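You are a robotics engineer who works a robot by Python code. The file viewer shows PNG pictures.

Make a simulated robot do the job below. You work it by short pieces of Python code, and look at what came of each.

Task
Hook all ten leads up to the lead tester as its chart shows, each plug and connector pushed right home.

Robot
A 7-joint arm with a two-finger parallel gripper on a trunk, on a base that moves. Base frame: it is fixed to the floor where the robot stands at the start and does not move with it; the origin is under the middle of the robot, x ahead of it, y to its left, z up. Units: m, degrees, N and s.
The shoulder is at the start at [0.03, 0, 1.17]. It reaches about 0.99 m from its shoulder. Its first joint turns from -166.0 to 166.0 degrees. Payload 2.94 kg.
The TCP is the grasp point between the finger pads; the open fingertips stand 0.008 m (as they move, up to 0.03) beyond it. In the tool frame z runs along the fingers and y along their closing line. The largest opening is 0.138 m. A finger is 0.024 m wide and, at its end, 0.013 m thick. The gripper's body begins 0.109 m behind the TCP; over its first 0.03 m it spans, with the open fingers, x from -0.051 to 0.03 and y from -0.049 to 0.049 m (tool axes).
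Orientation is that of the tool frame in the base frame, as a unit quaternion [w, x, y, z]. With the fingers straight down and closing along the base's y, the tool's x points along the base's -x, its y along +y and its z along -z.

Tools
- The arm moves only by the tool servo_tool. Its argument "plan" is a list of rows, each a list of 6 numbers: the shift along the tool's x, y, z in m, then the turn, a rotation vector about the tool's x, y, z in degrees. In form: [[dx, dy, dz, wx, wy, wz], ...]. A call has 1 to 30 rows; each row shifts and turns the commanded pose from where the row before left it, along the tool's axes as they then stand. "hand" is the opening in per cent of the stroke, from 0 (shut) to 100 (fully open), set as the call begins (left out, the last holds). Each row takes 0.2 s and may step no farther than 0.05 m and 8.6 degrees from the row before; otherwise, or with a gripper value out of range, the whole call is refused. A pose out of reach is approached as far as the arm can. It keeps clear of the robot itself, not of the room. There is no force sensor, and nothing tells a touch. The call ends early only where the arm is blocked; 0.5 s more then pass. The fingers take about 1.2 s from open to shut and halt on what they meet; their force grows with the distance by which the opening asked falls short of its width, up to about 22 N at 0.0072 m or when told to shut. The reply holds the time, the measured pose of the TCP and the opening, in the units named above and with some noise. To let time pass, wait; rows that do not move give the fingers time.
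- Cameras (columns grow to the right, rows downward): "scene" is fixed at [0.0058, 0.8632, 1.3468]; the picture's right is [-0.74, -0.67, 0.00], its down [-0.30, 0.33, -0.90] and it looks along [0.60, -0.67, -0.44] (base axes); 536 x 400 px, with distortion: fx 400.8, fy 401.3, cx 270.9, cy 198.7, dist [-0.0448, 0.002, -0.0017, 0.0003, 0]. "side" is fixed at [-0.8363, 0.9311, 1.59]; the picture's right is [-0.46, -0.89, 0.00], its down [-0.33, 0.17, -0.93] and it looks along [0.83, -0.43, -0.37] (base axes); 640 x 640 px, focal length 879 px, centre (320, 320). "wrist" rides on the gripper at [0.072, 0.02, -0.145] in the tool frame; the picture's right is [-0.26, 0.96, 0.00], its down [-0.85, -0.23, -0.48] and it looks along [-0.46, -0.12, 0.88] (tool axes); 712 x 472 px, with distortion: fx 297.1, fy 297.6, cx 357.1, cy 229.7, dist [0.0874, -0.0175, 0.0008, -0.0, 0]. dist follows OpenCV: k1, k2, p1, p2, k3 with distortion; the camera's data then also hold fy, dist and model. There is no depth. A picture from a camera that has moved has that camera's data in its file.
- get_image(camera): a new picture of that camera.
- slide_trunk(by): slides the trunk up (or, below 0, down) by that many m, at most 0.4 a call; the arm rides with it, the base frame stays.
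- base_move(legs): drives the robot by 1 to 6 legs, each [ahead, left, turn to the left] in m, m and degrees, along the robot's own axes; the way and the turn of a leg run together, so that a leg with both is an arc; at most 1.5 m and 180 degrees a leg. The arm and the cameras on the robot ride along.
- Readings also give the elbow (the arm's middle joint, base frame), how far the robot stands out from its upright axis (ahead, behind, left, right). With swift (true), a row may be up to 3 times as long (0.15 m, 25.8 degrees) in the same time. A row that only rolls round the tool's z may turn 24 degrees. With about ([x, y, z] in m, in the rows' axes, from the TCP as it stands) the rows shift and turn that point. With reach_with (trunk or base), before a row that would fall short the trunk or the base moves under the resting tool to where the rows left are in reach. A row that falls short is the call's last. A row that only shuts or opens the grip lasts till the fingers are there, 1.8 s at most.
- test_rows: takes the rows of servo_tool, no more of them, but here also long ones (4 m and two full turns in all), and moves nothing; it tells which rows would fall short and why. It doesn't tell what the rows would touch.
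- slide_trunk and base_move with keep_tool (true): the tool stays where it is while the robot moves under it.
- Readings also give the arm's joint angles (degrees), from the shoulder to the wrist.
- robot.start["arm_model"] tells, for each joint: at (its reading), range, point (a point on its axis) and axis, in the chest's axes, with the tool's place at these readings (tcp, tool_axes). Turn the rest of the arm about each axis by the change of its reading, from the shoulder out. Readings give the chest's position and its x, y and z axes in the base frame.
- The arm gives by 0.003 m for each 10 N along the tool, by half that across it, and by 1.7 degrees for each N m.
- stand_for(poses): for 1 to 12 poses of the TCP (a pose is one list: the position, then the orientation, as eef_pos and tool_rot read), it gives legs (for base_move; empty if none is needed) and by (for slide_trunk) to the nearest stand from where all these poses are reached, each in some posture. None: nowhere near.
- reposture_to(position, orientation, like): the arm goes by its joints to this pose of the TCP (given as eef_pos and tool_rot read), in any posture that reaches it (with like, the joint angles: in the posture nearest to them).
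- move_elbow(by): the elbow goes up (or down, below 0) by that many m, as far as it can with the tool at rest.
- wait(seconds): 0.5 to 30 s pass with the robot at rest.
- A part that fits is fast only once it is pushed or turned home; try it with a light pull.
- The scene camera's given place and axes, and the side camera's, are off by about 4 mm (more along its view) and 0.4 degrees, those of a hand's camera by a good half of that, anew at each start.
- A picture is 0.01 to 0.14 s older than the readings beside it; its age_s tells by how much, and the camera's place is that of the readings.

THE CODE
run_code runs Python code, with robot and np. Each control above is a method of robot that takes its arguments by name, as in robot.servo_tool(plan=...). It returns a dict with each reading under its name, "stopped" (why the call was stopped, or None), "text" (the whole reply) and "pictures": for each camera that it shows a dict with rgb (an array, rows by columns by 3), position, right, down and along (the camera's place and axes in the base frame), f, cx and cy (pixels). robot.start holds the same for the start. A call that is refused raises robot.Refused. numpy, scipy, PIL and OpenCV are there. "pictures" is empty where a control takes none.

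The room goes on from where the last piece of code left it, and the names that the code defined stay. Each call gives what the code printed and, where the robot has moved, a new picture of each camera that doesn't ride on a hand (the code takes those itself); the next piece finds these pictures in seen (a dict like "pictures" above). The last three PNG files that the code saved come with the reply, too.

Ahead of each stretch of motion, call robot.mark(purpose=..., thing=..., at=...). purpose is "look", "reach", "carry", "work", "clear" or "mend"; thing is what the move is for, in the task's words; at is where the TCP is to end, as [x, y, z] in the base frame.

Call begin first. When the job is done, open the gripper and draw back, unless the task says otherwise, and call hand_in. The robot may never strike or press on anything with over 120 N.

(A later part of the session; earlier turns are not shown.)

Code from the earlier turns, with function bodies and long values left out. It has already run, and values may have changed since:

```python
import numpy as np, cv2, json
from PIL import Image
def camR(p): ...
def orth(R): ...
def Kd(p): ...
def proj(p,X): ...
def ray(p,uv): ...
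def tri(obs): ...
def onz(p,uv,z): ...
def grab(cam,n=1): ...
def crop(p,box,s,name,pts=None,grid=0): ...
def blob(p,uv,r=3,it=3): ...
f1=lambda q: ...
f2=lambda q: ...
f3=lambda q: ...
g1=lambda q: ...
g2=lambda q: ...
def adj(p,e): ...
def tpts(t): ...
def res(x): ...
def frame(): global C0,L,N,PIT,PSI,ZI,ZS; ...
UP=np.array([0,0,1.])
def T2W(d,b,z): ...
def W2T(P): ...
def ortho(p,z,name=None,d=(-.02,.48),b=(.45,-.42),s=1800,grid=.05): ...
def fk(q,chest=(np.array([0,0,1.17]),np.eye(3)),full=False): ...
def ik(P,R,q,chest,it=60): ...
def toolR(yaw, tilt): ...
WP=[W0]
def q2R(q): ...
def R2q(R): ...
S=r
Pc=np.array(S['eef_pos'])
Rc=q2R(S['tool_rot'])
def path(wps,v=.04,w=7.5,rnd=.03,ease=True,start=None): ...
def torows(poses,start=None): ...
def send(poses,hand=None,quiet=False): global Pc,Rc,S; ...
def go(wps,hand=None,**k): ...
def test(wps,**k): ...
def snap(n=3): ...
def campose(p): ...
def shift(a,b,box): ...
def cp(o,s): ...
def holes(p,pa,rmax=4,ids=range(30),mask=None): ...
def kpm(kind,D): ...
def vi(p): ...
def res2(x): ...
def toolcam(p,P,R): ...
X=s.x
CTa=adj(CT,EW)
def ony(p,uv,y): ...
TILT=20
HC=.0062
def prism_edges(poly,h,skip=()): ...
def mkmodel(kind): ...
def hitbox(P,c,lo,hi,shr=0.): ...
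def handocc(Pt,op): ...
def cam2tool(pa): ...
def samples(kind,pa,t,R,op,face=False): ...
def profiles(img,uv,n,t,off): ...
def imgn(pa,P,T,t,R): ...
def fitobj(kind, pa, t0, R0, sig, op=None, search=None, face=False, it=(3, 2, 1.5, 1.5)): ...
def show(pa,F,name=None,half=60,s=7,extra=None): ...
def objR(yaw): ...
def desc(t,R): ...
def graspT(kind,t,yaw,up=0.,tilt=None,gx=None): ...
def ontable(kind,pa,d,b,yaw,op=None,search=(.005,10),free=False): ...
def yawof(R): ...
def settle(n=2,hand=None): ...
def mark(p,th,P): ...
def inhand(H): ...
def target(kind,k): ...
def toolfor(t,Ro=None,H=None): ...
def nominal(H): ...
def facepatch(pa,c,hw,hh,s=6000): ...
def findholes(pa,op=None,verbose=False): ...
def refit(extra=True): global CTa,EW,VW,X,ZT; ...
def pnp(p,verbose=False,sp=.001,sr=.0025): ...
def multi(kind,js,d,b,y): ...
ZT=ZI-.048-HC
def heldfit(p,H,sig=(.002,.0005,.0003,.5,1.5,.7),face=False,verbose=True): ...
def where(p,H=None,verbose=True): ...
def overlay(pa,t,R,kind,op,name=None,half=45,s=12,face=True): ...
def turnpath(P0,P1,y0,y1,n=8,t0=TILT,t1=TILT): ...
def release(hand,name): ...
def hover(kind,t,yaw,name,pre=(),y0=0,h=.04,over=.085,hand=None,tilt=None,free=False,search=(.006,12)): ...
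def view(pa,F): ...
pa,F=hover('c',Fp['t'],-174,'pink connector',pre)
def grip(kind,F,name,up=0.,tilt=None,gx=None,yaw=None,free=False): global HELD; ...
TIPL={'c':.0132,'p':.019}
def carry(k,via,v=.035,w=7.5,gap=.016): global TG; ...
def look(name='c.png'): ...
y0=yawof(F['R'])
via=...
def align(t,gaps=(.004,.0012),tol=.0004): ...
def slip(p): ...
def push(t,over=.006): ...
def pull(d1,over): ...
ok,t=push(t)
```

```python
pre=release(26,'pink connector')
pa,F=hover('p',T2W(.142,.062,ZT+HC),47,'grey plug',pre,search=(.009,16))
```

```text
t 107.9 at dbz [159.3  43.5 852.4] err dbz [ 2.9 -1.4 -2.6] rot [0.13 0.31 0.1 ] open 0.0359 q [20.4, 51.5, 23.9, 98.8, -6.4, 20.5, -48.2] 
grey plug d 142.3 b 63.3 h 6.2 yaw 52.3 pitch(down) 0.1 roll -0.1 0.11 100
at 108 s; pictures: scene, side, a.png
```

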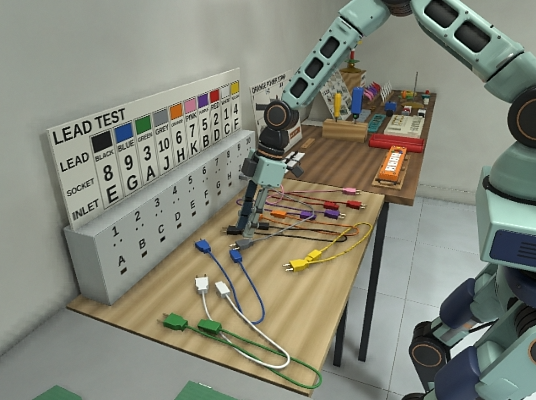

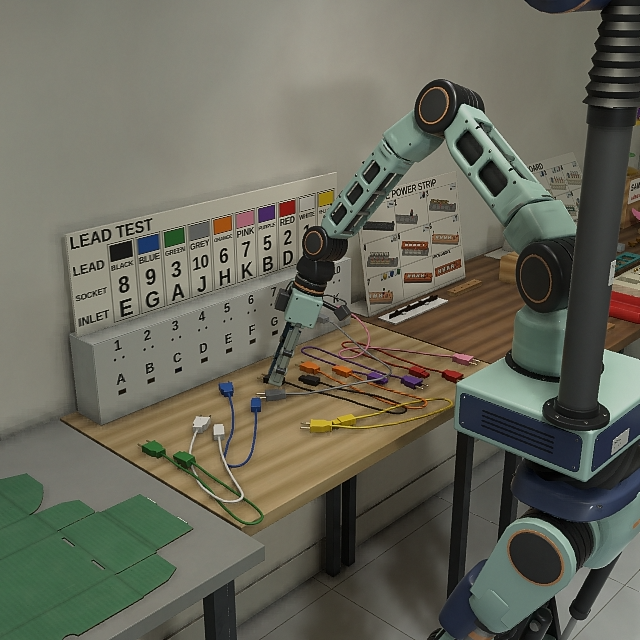

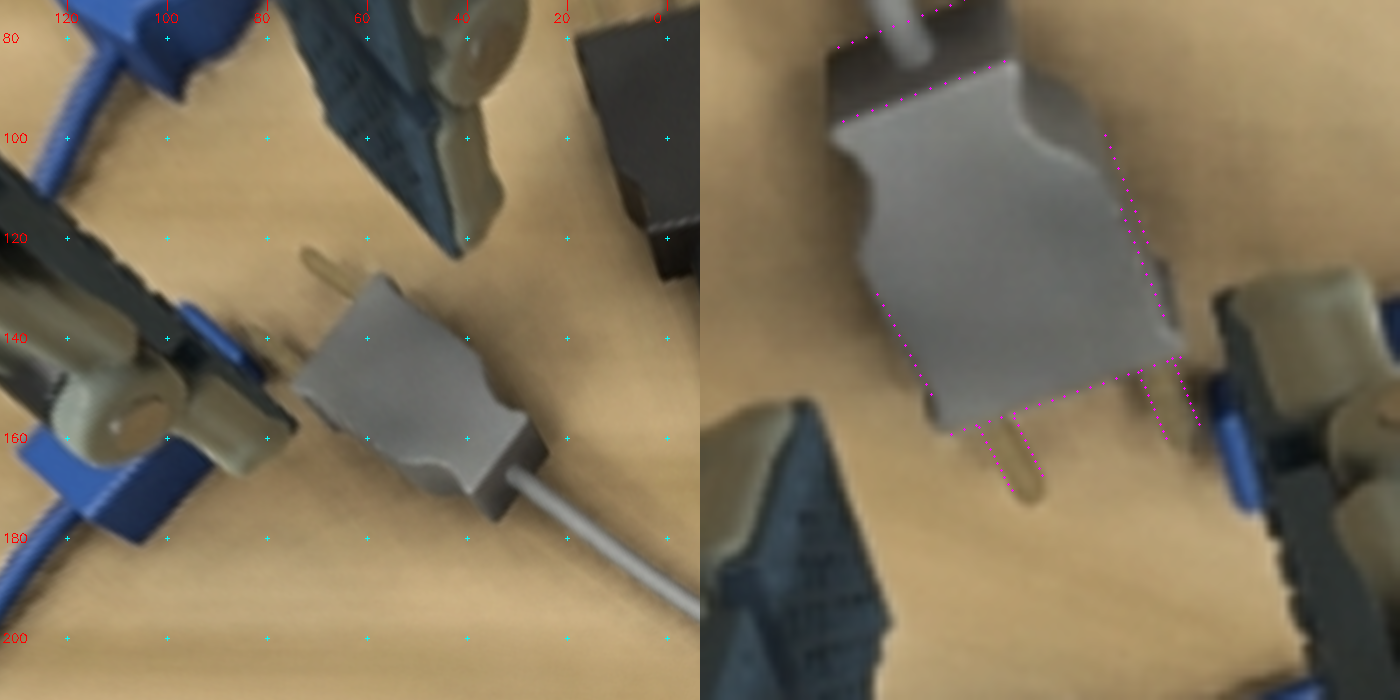

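```python
def grip(kind,F,name,up=0.,tilt=None,gx=None,yaw=None,free=False):
    global HELD
    yaw=yawof(F['R']) if yaw is None else yaw
    G,RG=graspT(kind,F['t'],yaw,up,tilt,gx)
    ph=WP[-1];pah,n=pnp(ph);e=cam2tool(pah)[0]-ph['Pc'];print('hover err',(W2T(Pc+e)-W2T(Pc))*1000,n);G=G-.6*e
    mark('reach',name,G)
    send(path([(G+UP*.015,RG),(G,RG)],v=.02,rnd=.005),quiet=True);e1=S['eef_pos'][2]
    send([(Pc,Rc)],hand=0)
    w=snap(2);pa,n=pnp(w,True);pt,Rt=cam2tool(pa)
    zs=np.array([pt[2],(e1+S['eef_pos'][2])/2,Pc[2]]);z=pt[2] if n>=3 else zs@[.5,.5,0]
    pa=dict(pa,position=pa['position']+UP*(z-pt[2]));pt,Rt=cam2tool(pa)
    sig=[.003,.002,.0002,.3,.3,3] if not free else [.003,.002,.002,2,5,3]
    Ro=F['R'] if free else objR(yaw);t0=F['t'].copy()
    if not free:t0[2]=ZT+HC
    F2=fitobj(kind,pa,t0,Ro,sig,S['opening'],(.003,4))
    F3=fitobj(kind,pa,F2['t'],F2['R'],[.003,.002,.003,.3,.3,3],S['opening'])
    k=(.15 if n>=3 else .35)*(not free);t=F2['t']+k*(F3['t']-F2['t'])
    HELD=dict(kind=kind,name=name,t=Rt.T@(t-pt),R=Rt.T@F2['R'],op=S['opening'],tilt=TILT if tilt is None else tilt,pic=w)
    print('z cam/eef/cmd',((zs-Pc[2])*1000).round(1),'free-height fit',F3['x']);print('gripped',desc(F2['t'],F2['R']),F2['rms'],F2['n'],inhand(HELD))
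    if not free: HELD['R']=nominal(HELD)['R']
    show(pa,F2,'b.png',half=45,s=8)
    return pa,F2
pa,F2=grip('p',F,'grey plug')
```

```text
hover err [ 1.4881 -1.6909 -2.5574] 6
t 110.0 at dbz [157.   44.3 813.9] err dbz [-0.5 -0.3  0.3] rot [0.03 0.33 0.04] open 0.0275 q [20.9, 57.5, 24.8, 94.8, -9.1, 20.7, -53.0] 
pnp [5] [ 0.1  0.2  0.   0.3 -0.2  0.3] res 0.0
z cam/eef/cmd [-1.2  0.2  0. ] free-height fit [-0.14  0.03  0.17  0.03 -0.   -0.03]
gripped d 140.9 b 63.1 h 6.2 yaw 51.5 pitch(down) -0.1 roll 0.0 0.09 73 in hand: fwd 14.56 left 0.44 up 0.17 yaw -0.9 pitch(down) -0.1 roll -0.3
at 110 s; pictures: scene, side, b.png
```

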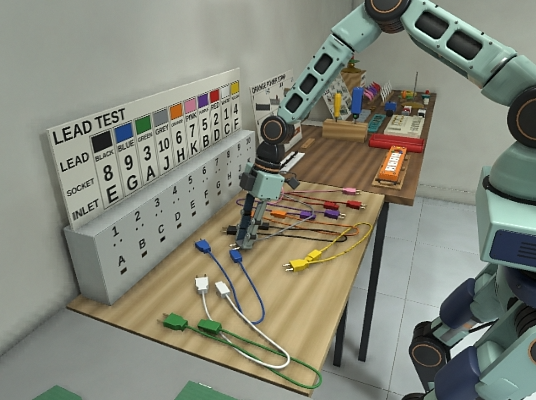

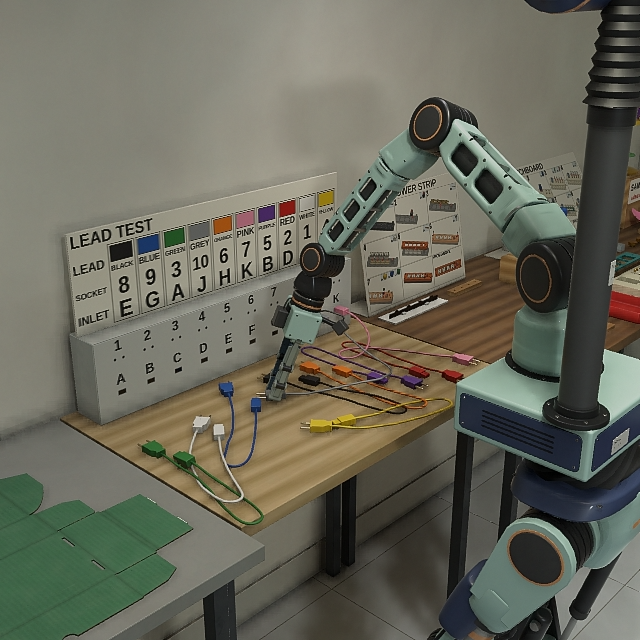

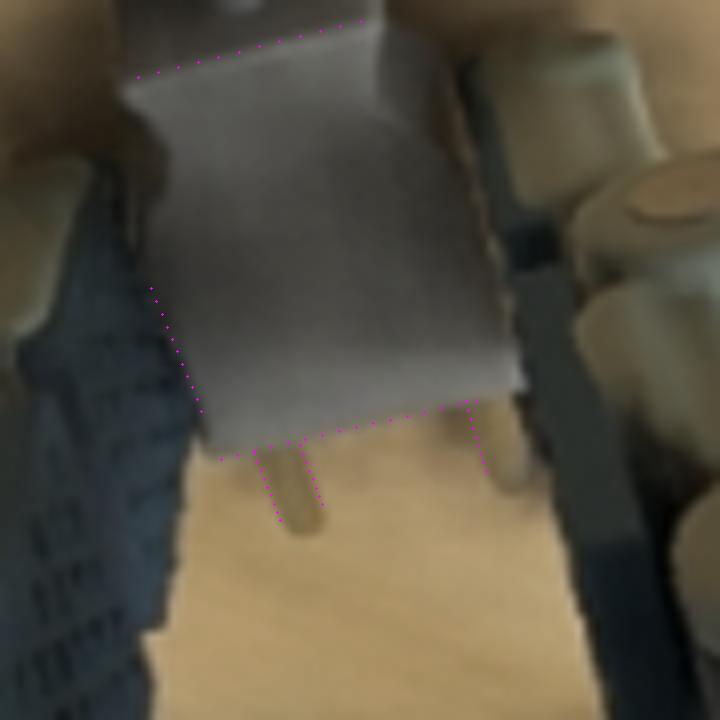

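```python
y0=yawof(F['R'])
via=[(Pc+UP*.07,Rc),(T2W(.17,-.06,1.0),toolR(35,TILT)),(T2W(.15,-.27,.99),toolR(5,TILT))]
pa,t,R=carry(9,via,gap=.010)
pa2,F,H2=heldfit(WP[-1],HELD,(.002,.0007,.0002,.5,1.5,1.))
show(pa2,F,'b.png',half=45,s=10,extra=proj(pa2,[TG+L*.0095,TG-L*.0095]))
```

```text
t 113.9 at dbz [  53.4 -306.4  931.4] err dbz [1.1 0.9 1. ] rot [-0.11  0.01  0.23] open 0.0277 q [31.9, 61.4, 10.4, 55.5, 0.5, 45.8, -29.0] 
pnp [ 6  7 23 24 25 26 27 29] [-0.5  0.8  0.1  0.1 -2.5  0.7] res 0.032
  held at d 28.9 b -306.0 h 125.2 yaw 0.4 pitch(down) -0.0 roll 0.0 | tool-cmd [-0.1 -0.2  1. ]
  off target: out 28.9 left -0.0 up 1.0
pnp [ 6  7 23 24 25 26 27 29] [-0.5  0.8  0.1  0.1 -2.5  0.7] res 0.032
d 28.9 b -305.9 h 125.2 yaw -0.3 pitch(down) -0.4 roll 0.0 0.09 74 | in hand: fwd 14.52 left 0.54 up 0.16 yaw -0.6 pitch(down) -0.4 roll -0.0
at 114 s; pictures: scene, side, c.png, b.png
```

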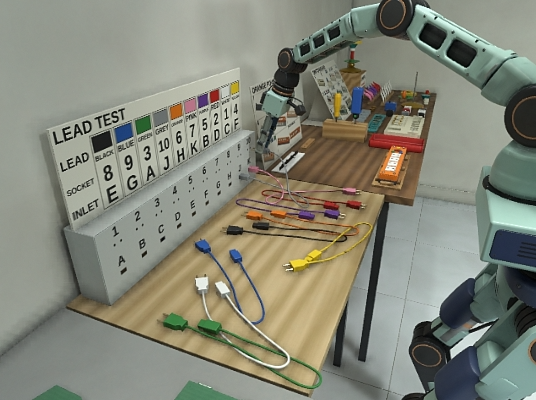

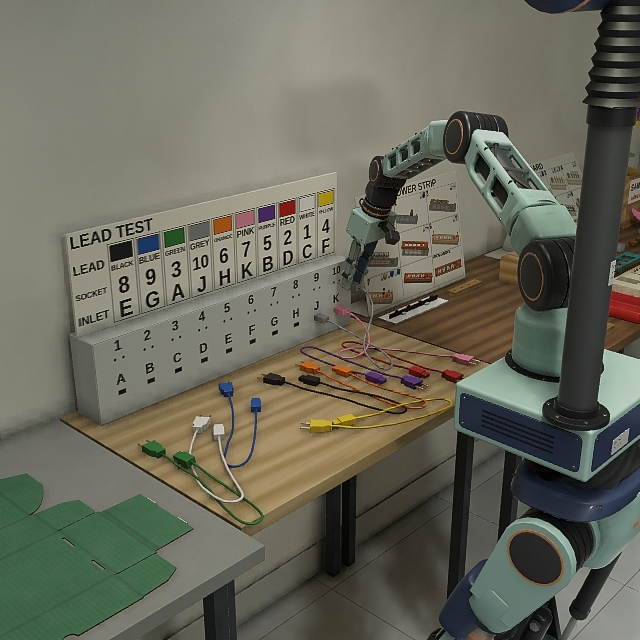

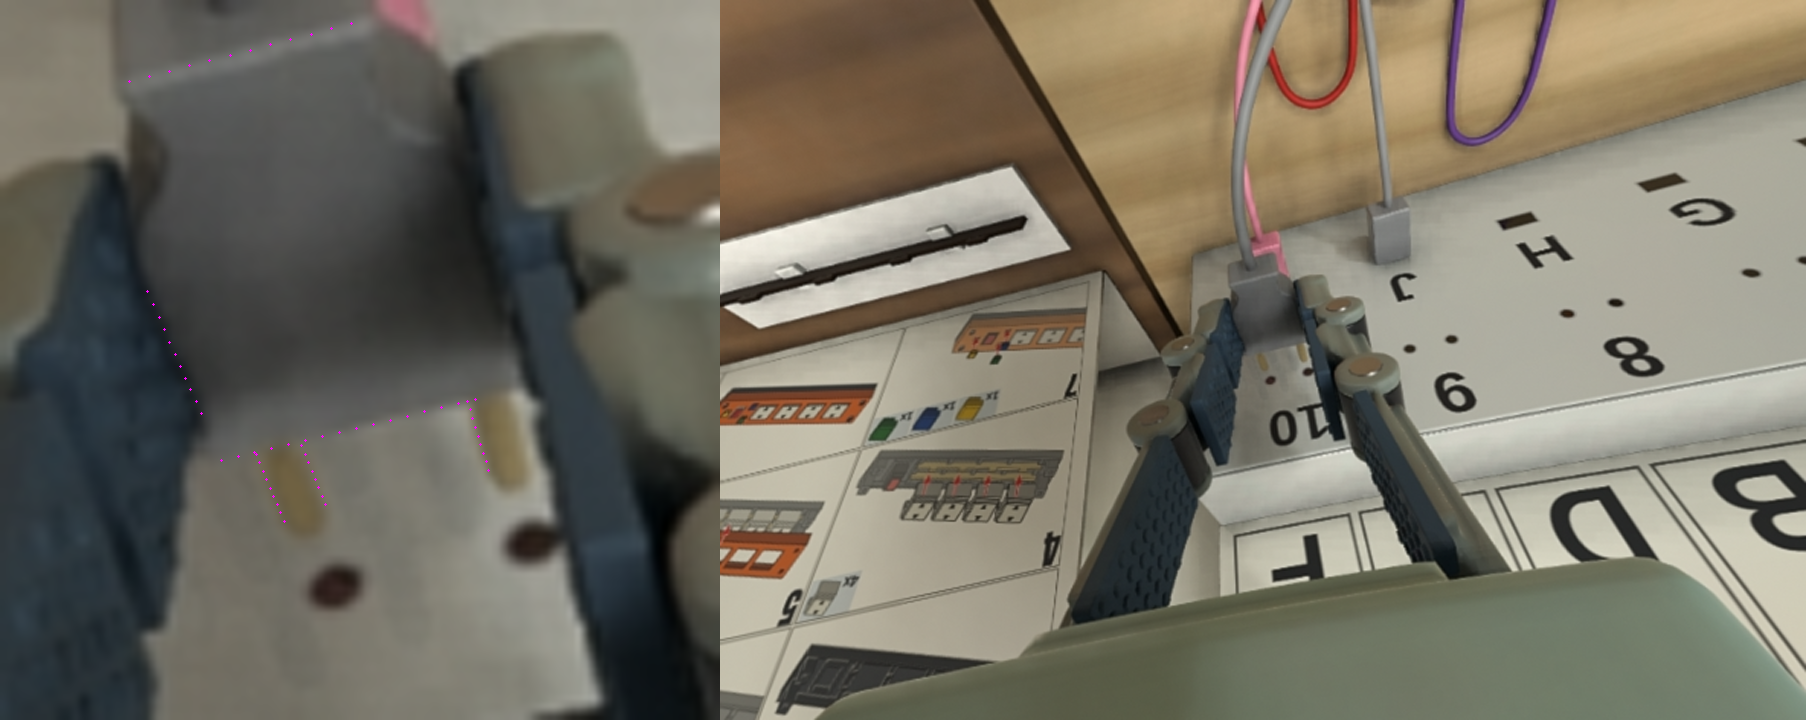

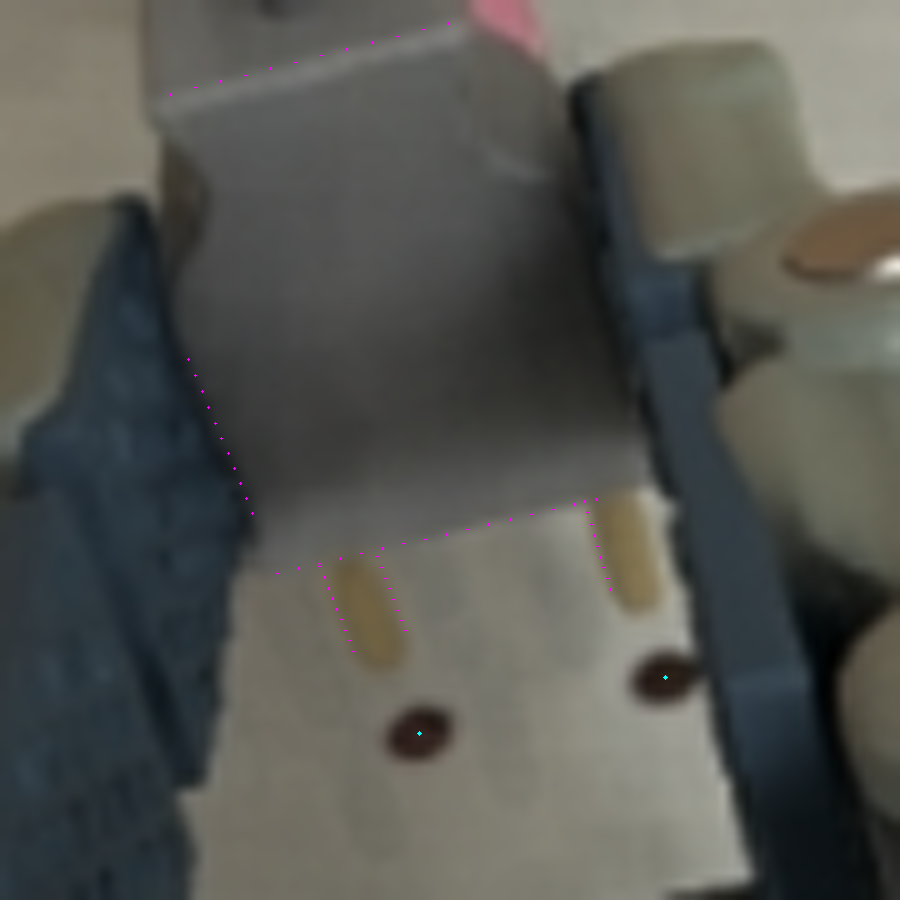

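```python
def retip(H2,k=.7):
    tl=TIPL[H2['kind']];Rn=nominal(H2)['R'];tip=H2['t']+H2['R']@[tl*k,0,0]
    dv=Rn.T@(tip-Rn@[tl*k,0,0]-HELD['t']);HELD['t']=HELD['t']+Rn@[dv[0],dv[1],0];print(inhand(HELD))
retip(H2);pa,t,R=where(WP[-1])
pa,t,R=align(t,gaps=(.003,.001))
ok,t=push(t)
```

```text
in hand: fwd 14.52 left 0.40 up 0.17 yaw 0.0 pitch(down) 0.0 roll 0.0
pnp [ 6  7 23 24 25 26 27 29] [-0.5  0.8  0.1  0.1 -2.5  0.7] res 0.032
  held at d 28.9 b -306.0 h 125.2 yaw 0.4 pitch(down) -0.0 roll 0.0 | tool-cmd [-0.1 -0.2  1. ]
pnp [ 6  7 24 25 26 27] [ 0.7  0.2 -0.8  0.1 -0.7  0.5] res 0.026
  held at d 21.7 b -306.4 h 123.3 yaw 0.3 pitch(down) 0.0 roll 0.0 | tool-cmd [-0.4 -0.5  0.1]
  off target: out 21.7 left -0.4 up -0.9
pnp [ 6  7 23 24 25 26 27] [-1.   0.5  0.8 -0.1  0.8  2.1] res 0.025
  held at d 20.0 b -305.7 h 123.2 yaw 0.3 pitch(down) -0.0 roll 0.0 | tool-cmd [-0.4 -0.2 -1. ]
  off target: out 20.0 left 0.3 up -1.1
pnp [ 6  7 24 25 26 27] [ 0.2 -0.5  0.2 -1.  -0.4  1.3] res 0.025
  held at d 13.8 b -305.8 h 123.9 yaw 0.3 pitch(down) 0.0 roll 0.0 | tool-cmd [-0.6 -0.1 -1.3]
  off target: out 13.8 left 0.2 up -0.3
  slip px [ 0.22 -0.13]
pnp [ 6  7 24 25 26 27] [ 0.4  0.6  1.   1.  -1.4  2. ] res 0.04
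  held at d -0.4 b -306.2 h 124.1 yaw 0.6 pitch(down) 0.9 roll 0.2 | tool-cmd [ 4.8 -0.6 -0.8]
  off target: out -0.4 left -0.2 up -0.2
  slip px [ 0.05 -0.43] lag 5.6
pnp [ 6  7 24 25 26 27] [-0.4  0.3  0.7  0.3 -1.   0.3] res 0.028
  held at d -0.4 b -306.2 h 124.0 yaw 0.5 pitch(down) 0.1 roll -0.1 | tool-cmd [-2.2 -0.5 -1.2]
  off target: out -0.4 left -0.2 up -0.3
  pull: moved -0.01 slip [-0.13 -0.41]
HOLDS
at 119 s; pictures: scene, side, c.png
```

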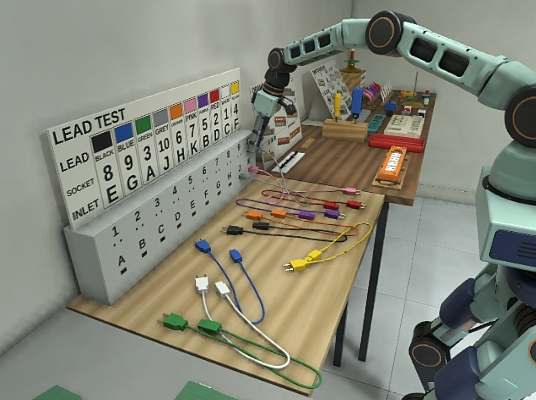

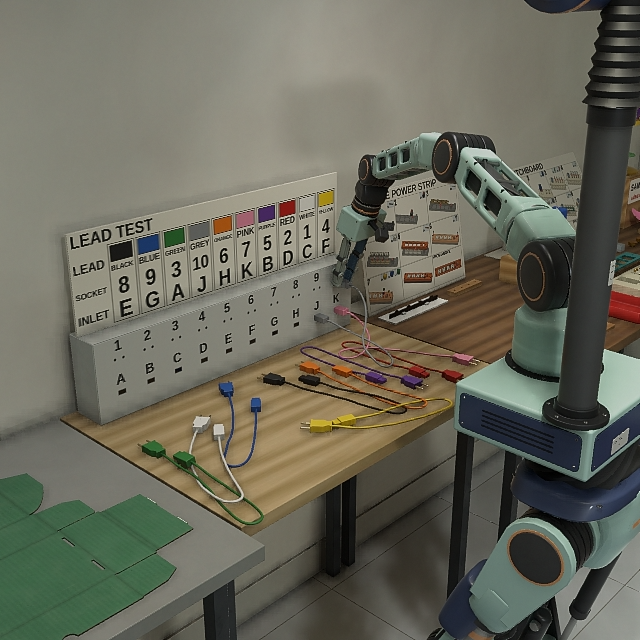

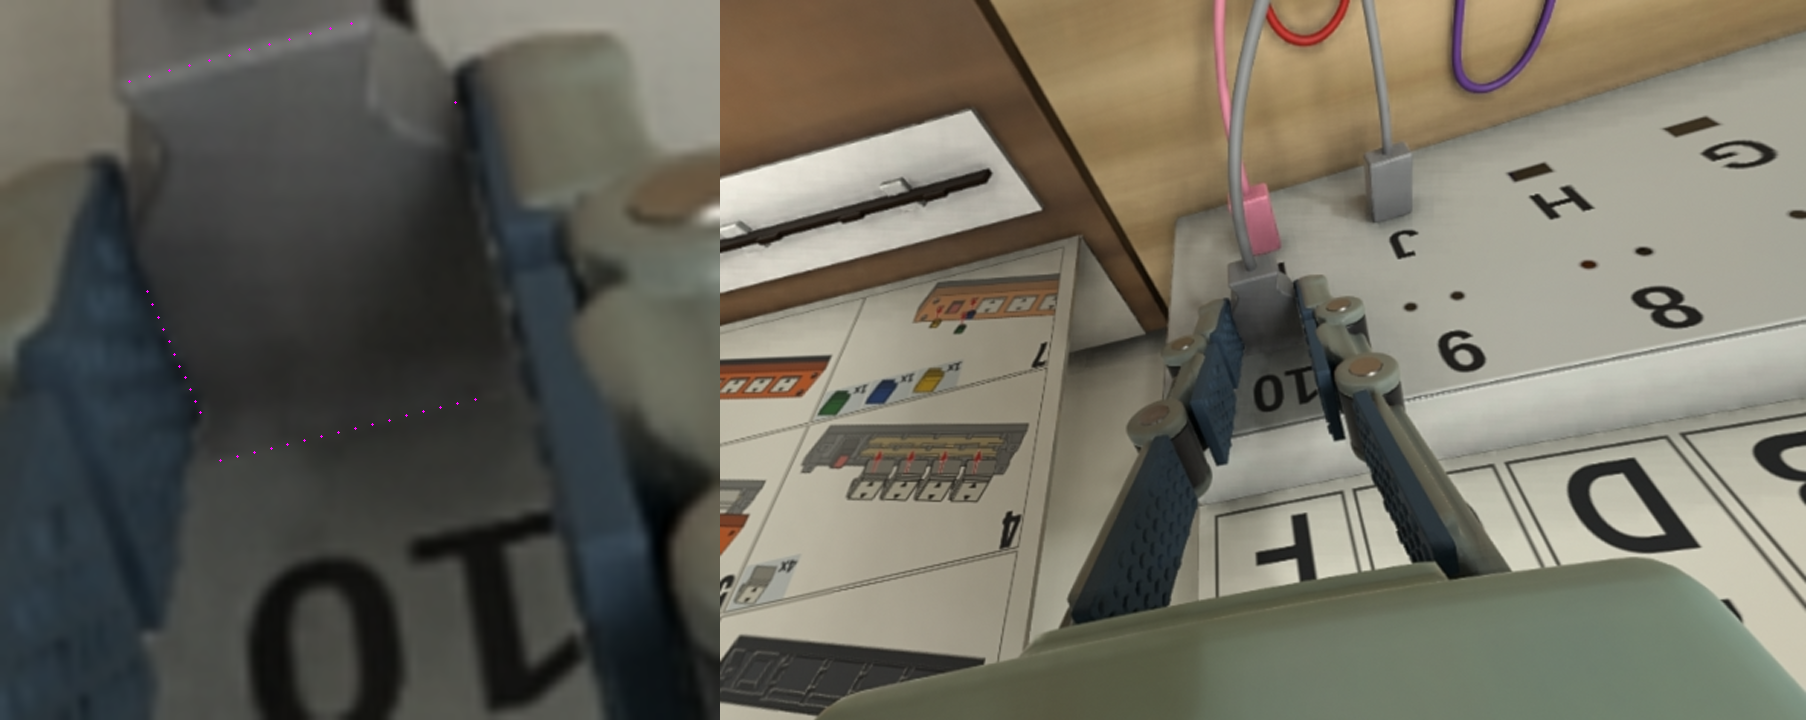

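```python
def labelblob(pa,i,c=None):
    k=i%10;c=T2W(0,(4.5-k)*PIT,(ZI+.027) if i<10 else (ZS+.026))
    im,bb,zz,ok=facepatch(pa,c,.022,.018,s=4000)
    if not ok:return None
    cc=orth(camR(pa))@(c-pa['position'])
    if cc[2]<.02 or np.hypot(cc[0],cc[1])>1.4*cc[2]:return None
    g=im.astype(float).mean(2);bgm=cv2.GaussianBlur(cv2.morphologyEx(g,cv2.MORPH_CLOSE,np.ones((41,41))),(0,0),6);r=g/np.maximum(bgm,1)
    dk=np.percentile(r,2)
    if dk>.6:return None
    m=(r<(1+dk)/2);n,lab,st,cen=cv2.connectedComponentsWithStats(m.astype(np.uint8));mm=np.zeros_like(m)
    for j in range(1,n):
        q=lab==j
        if q[0].any() or q[-1].any() or q[:,0].any() or q[:,-1].any() or q.sum()<150:continue
        mm|=q
    if mm.sum()<500:return None
    ring=cv2.dilate(mm.astype(np.uint8),np.ones((15,15),np.uint8)).astype(bool)&~cv2.dilate(mm.astype(np.uint8),np.ones((11,11),np.uint8)).astype(bool)
    if np.percentile(np.ptp(im[ring].astype(float),axis=1),99)>28:return None
    return c+L*bb[mm].mean()+UP*zz[mm].mean(),np.array([bb[mm].std(),zz[mm].std()])*1000
LB={i:[] for i in range(20)}
for p in WP:
    pa,n=pnp(p)
    if n<5:continue
    for i in range(20):
        o=labelblob(pa,i)
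        if o is not None:LB[i].append(np.r_[W2T(o[0])[1:]*1000-[(4.5-i%10)*PIT*1000,ZI*1000],o[1],np.linalg.norm(o[0]-pa['position'])])
for i in range(20):
    a=np.array(LB[i]);print(i,len(a),np.median(a,0).round(2) if len(a) else '',a.std(0).round(2) if len(a) else '')
pre=release(26,'grey plug')
Fo=ontable('c',pnp(WP[1])[0],.167,-.132,0,.138,(.008,10));print(desc(Fo['t'],Fo['R']))
pa,F=hover('c',Fo['t'],yawof(Fo['R']),'orange connector',pre,hand=None,over=.10)
```

```text
0 2 [ 0.65 27.45  4.7   5.45  0.55] [0.03 0.01 0.06 0.03 0.05]
1 2 [ 1.55 28.08  5.38  6.08  0.57] [0.06 0.04 0.01 0.01 0.05]
2 3 [ 2.14 28.09  5.33  6.49  0.56] [0.19 0.02 0.09 0.04 0.07]
3 6 [ 1.25 28.1   5.79  6.24  0.54] [0.3  0.3  0.05 0.04 0.14]
4 5 [ 2.11 28.03  4.62  6.6   0.65] [0.31 0.22 0.08 0.05 0.1 ]
5 6 [ 2.64 29.82  4.22  5.73  0.61] [0.25 0.16 0.14 0.15 0.16]
6 13 [ 0.76 27.65  5.84  6.09  0.23] [0.44 0.19 0.02 0.06 0.21]
7 23 [ 0.36 28.09  6.14  5.37  0.23] [0.34 0.31 0.15 0.53 0.17]
8 18 [-1.37 27.26  3.47  6.41  0.22] [0.13 0.16 0.04 0.05 0.19]
9 12 [ 0.34 27.87  4.69  5.87  0.22] [2.39 2.8  1.56 1.16 0.22]
10 1 [ 0.51 97.19  2.86  6.7   0.54] [0. 0. 0. 0. 0.]
11 3 [ 0.38 98.08  3.61  6.57  0.57] [0.1  0.3  0.06 0.11 0.1 ]
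12 2 [-0.05 98.02  3.61  6.34  0.56] [0.05 0.11 0.04 0.03 0.04]
13 2 [-0.25 97.81  3.61  5.3   0.6 ] [0.3  0.01 0.07 0.12 0.04]
14 3 [ 0.9  98.44  4.    6.07  0.65] [0.35 0.08 0.03 0.04 0.03]
15 3 [ 0.91 97.7   3.85  5.71  0.73] [0.31 0.08 0.04 0.12 0.05]
16 2 [  0.91 100.31   3.08   6.41   0.7 ] [0.43 0.17 0.05 0.05 0.07]
17 15 [ 0.27 94.58  3.97  3.9   0.18] [0.12 2.48 0.12 1.4  0.11]
18 19 [ 0.1  93.87  3.73  3.36  0.18] [0.35 3.34 0.27 1.77 0.11]
19 15 [-2.17 97.64  7.25  5.14  0.19] [3.46 3.7  2.71 1.87 0.17]
d 166.2 b -131.4 h 6.2 yaw 0.8 pitch(down) -0.0 roll 0.0
t 122.5 at dbz [ 192.5 -131.8  852.4] err dbz [0.8 1.4 0.3] rot [-0.22  0.33 -0.21] open 0.0357 q [22.6, 44.3, 8.5, 108.6, 1.2, 8.7, -19.5] 
orange connector d 166.3 b -131.3 h 6.3 yaw 0.6 pitch(down) -0.1 roll -0.1 0.25 143
at 123 s; pictures: scene, side, a.png
```

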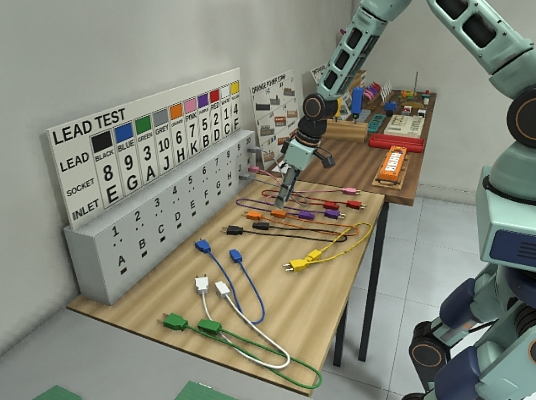

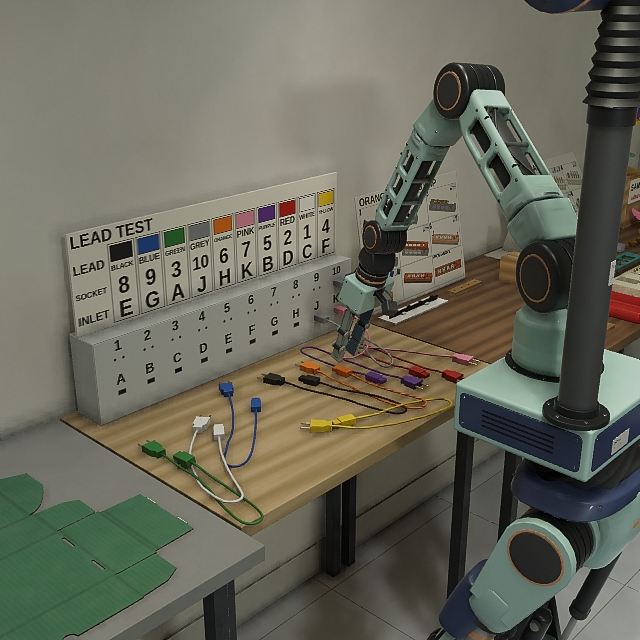

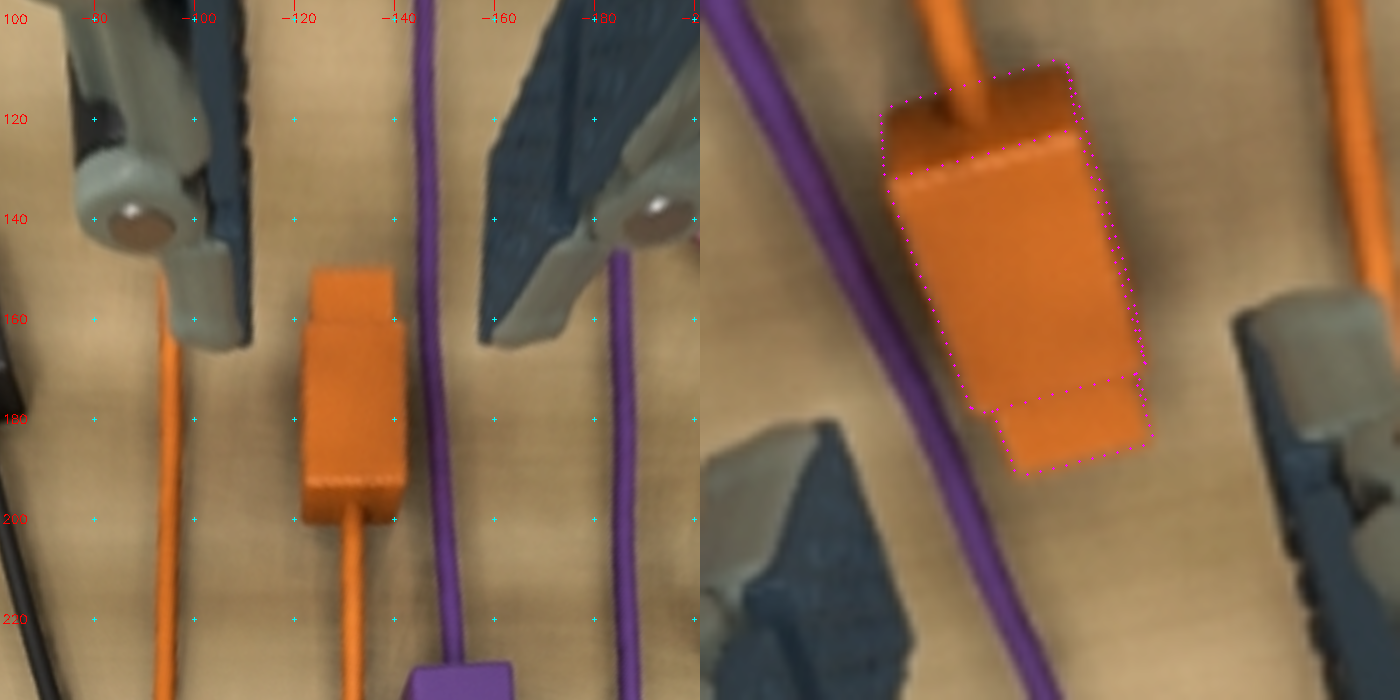

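```python
pa,F2=grip('c',F,'orange connector',up=.0035)
print('open',S['opening'])
if 0.019<S['opening']<0.0215:
    pa,t,R=carry(7,[(Pc+UP*.045-N*0.0,Rc)],gap=.010)
    pa2,F,H2=heldfit(WP[-1],HELD,(.002,.0007,.0002,.5,1.5,1.))
```

```text
hover err [-0.0723  1.5314  0.371 ] 4
t 124.5 at dbz [ 192.7 -132.4  815.7] err dbz [0.8 1.8 2. ] rot [-0.24  0.33  0.1 ] open 0.0206 q [22.5, 49.3, 8.2, 107.3, 0.7, 4.9, -19.8] 
pnp [4] [-0.4 -0.   0.3 -0.2  1.2 -0.2] res 0.001
z cam/eef/cmd [0.8 1.9 0. ] free-height fit [-0.95  0.24  1.21 -0.13 -0.26  0.02]
gripped d 165.5 b -130.6 h 6.3 yaw 0.3 pitch(down) -0.5 roll -0.1 0.29 81 in hand: fwd 17.48 left 0.32 up -2.94 yaw -0.4 pitch(down) -0.8 roll 0.0
open 0.0206
t 126.4 at dbz [  50.5 -170.3  864.4] err dbz [-1.1  1.1 -1.3] rot [-0.12  0.12  0.24] open 0.0206 q [19.3, 59.3, 6.5, 72.0, 0.3, 29.8, -17.7] 
pnp [ 5  6 20 21 22 23 24 25] [-0.4  0.8  0.3 -0.2  1.6  0.7] res 0.03
  held at d 23.5 b -170.2 h 54.0 yaw 0.3 pitch(down) 0.1 roll -0.1 | tool-cmd [ 0.2 -0.2 -0.1]
  off target: out 23.5 left -0.2 up -0.2
pnp [ 5  6 20 21 22 23 24 25] [-0.4  0.8  0.3 -0.2  1.6  0.7] res 0.03
d 22.0 b -170.0 h 54.0 yaw 0.4 pitch(down) 0.1 roll -0.3 0.18 75 | in hand: fwd 18.95 left 0.50 up -2.91 yaw 0.1 pitch(down) -0.0 roll -0.2
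at 127 s; pictures: scene, side, b.png, c.png
```

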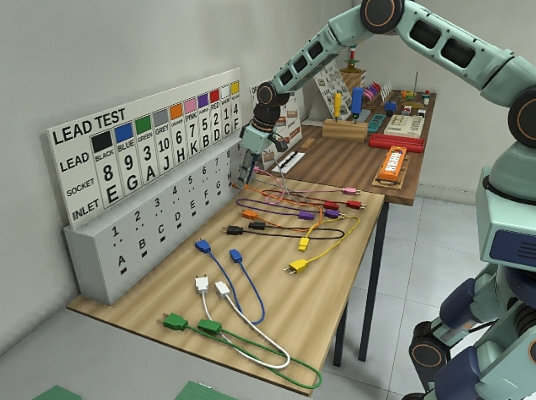

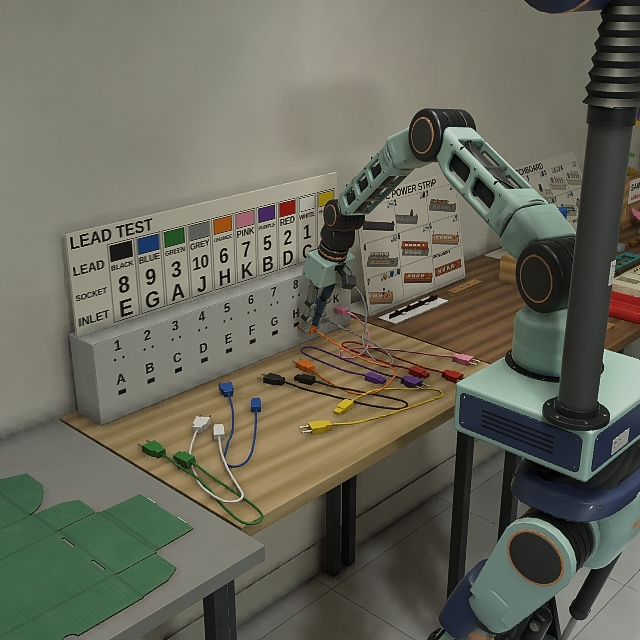

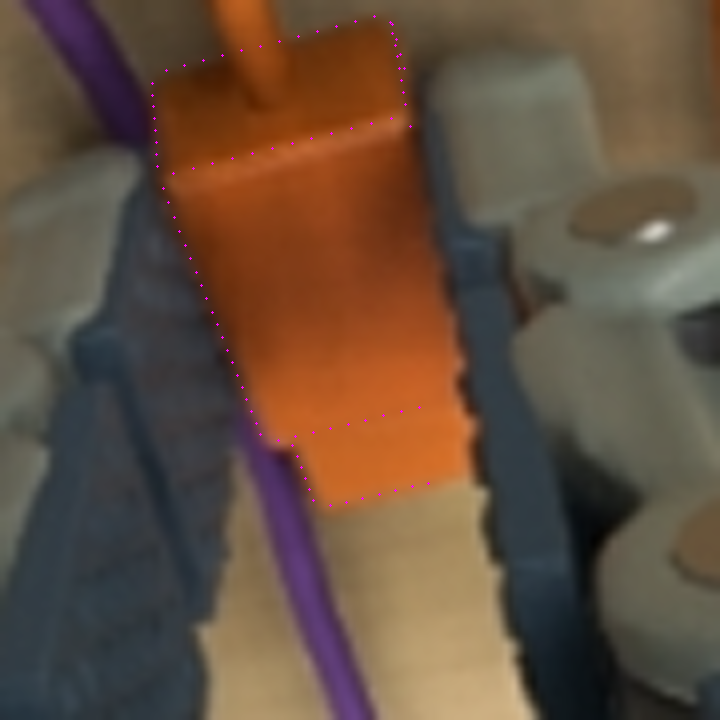

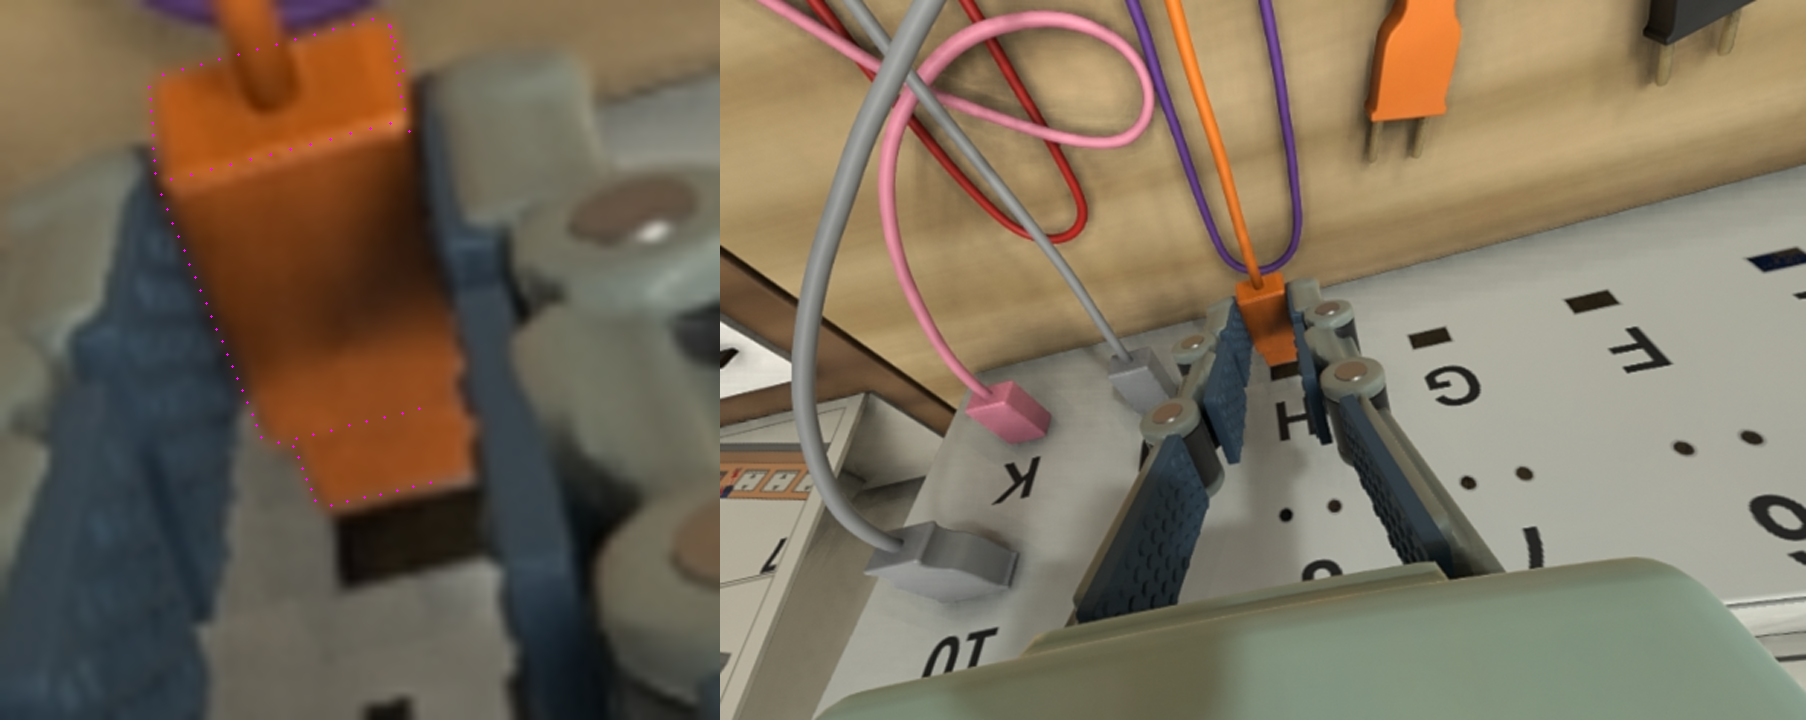

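```python
HELD['t']=HELD['t']+HELD['R']@[.0004,.0001,0];pa,t,R=where(WP[-1])
pa,t,R=align(t,gaps=(.003,.001))
ok,t=push(t)
```

```text
pnp [ 5  6 20 21 22 23 24 25] [-0.4  0.8  0.3 -0.2  1.6  0.7] res 0.03
  held at d 23.1 b -170.1 h 54.0 yaw 0.3 pitch(down) 0.1 roll -0.1 | tool-cmd [ 0.2 -0.2 -0.1]
pnp [ 5  6 21 22 23 24 25] [-0.4  0.4 -0.3 -0.2  1.   0.7] res 0.036
  held at d 16.2 b -169.1 h 53.3 yaw 0.3 pitch(down) 0.1 roll -0.1 | tool-cmd [ 0.2  0.7 -1.1]
  off target: out 16.2 left 0.9 up -0.9
pnp [ 5  6 21 22 23 24 25] [ 0.8  0.4 -0.5 -0.3  0.9  0.8] res 0.036
  held at d 14.2 b -169.9 h 54.9 yaw 0.3 pitch(down) 0.2 roll -0.1 | tool-cmd [ 0.2  0.7 -0.4]
  off target: out 14.2 left 0.1 up 0.7
pnp [ 5  6 21 22 23 24 25] [-0.9 -0.1 -0.7 -1.   2.8 -0.7] res 0.028
  held at d 9.6 b -170.6 h 53.7 yaw 0.3 pitch(down) 0.3 roll -0.1 | tool-cmd [ 1.5  0.2 -0.8]
  off target: out 9.6 left -0.5 up -0.5
  slip px [-0.02  0.15]
pnp [ 5  6 21 22 23 24 25 27] [-0.4  0.4 -0.1 -0.5 -0.3  0.4] res 0.088
  held at d -0.4 b -170.5 h 53.7 yaw 0.4 pitch(down) 0.8 roll -0.0 | tool-cmd [ 5.5  0.2 -0.6]
  off target: out -0.4 left -0.5 up -0.5
  slip px [ 0.13 -0.1 ] lag 5.6
pnp [ 5  6 21 22 23 24 25 27] [-0.7 -0.4 -0.7 -0.4  1.3  1.1] res 0.068
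  held at d -0.4 b -170.4 h 53.6 yaw 0.3 pitch(down) -0.2 roll -0.2 | tool-cmd [-1.4  0.3 -1.1]
  off target: out -0.4 left -0.4 up -0.6
  pull: moved 0.01 slip [-0.04 -0.03]
HOLDS
at 133 s; pictures: scene, side, c.png
```

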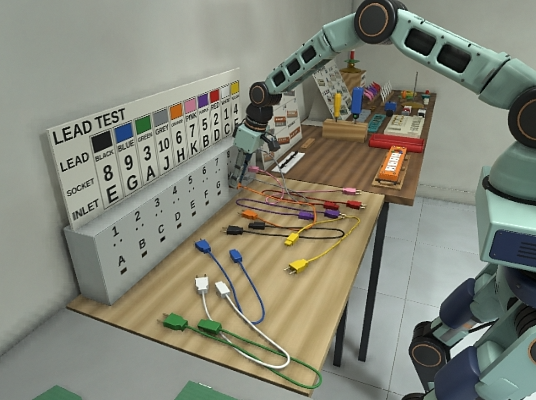

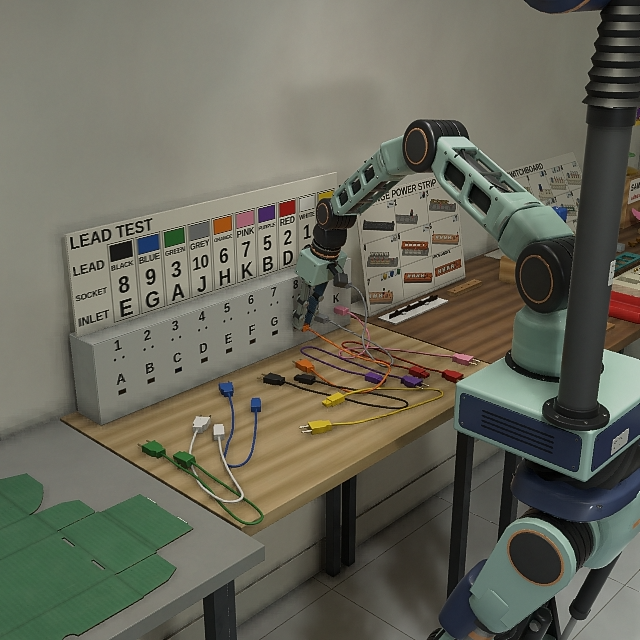

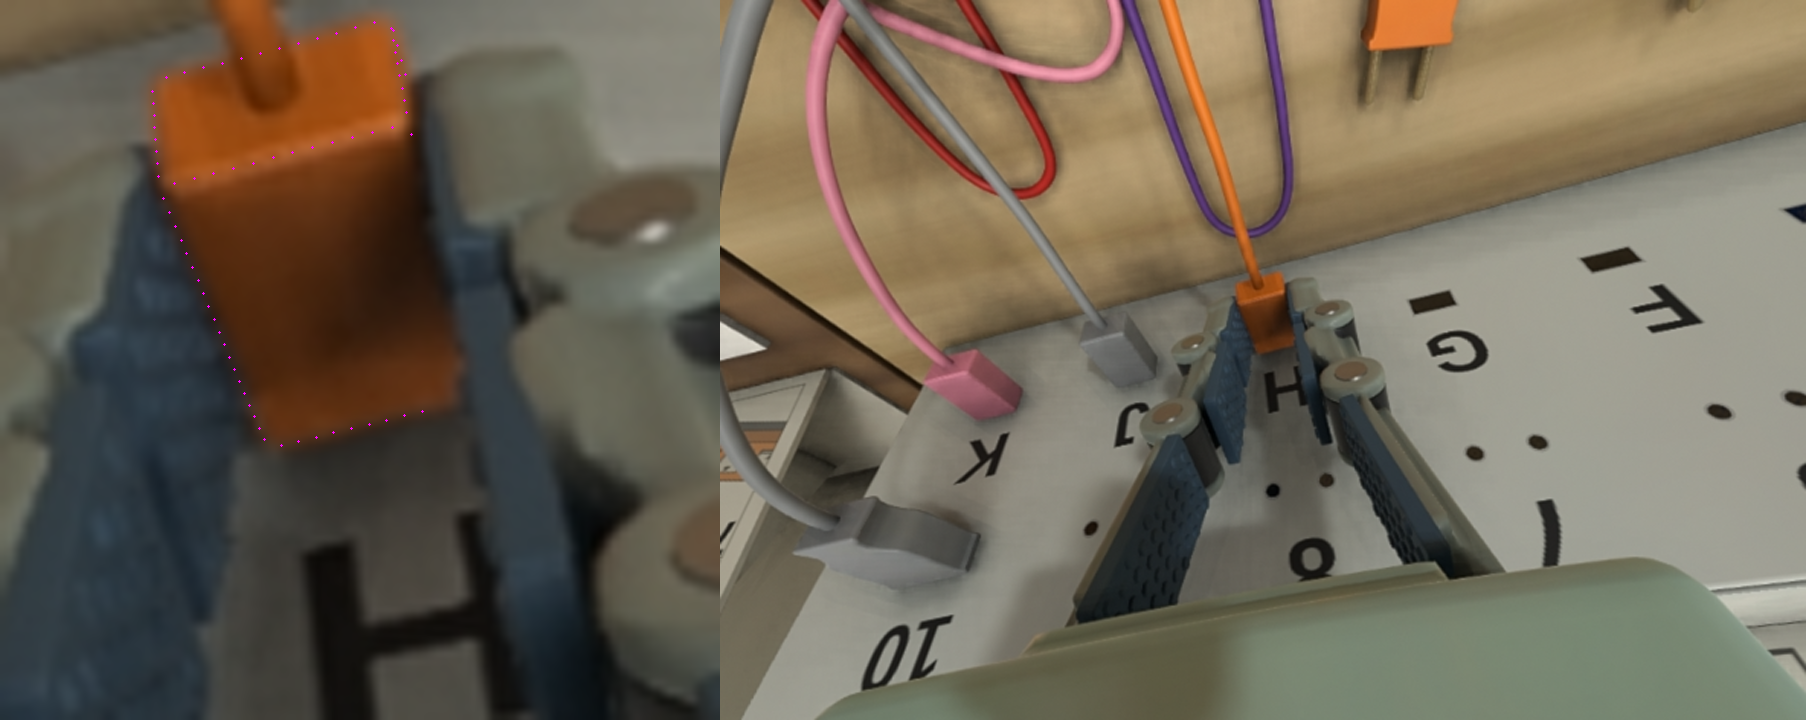

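```python
def top(n=3,z=.008,**k):
    a=adj(grab('side',n),X[13:19]);b=adj(grab('scene',n),X[7:13])
    ortho(b,ZT+z,'b.png',**k);ortho(a,ZT+z,'c.png',**k)
pre=release(26,'orange connector')
pa,F=hover('p',T2W(.0822,.0025,ZT+HC),13.5,'black plug',pre)
top()
```

```text
t 136.4 at dbz [106.8  -3.4 852.4] err dbz [ 0.6  2.1 -1.9] rot [-0.06  0.08 -0.12] open 0.0358 q [7.9, 51.4, 8.2, 92.6, -2.0, 17.2, -15.6] 
black plug d 82.4 b 3.1 h 6.1 yaw 13.6 pitch(down) 0.4 roll -0.1 0.2 107
at 137 s; pictures: scene, side, a.png, b.png, c.png
```

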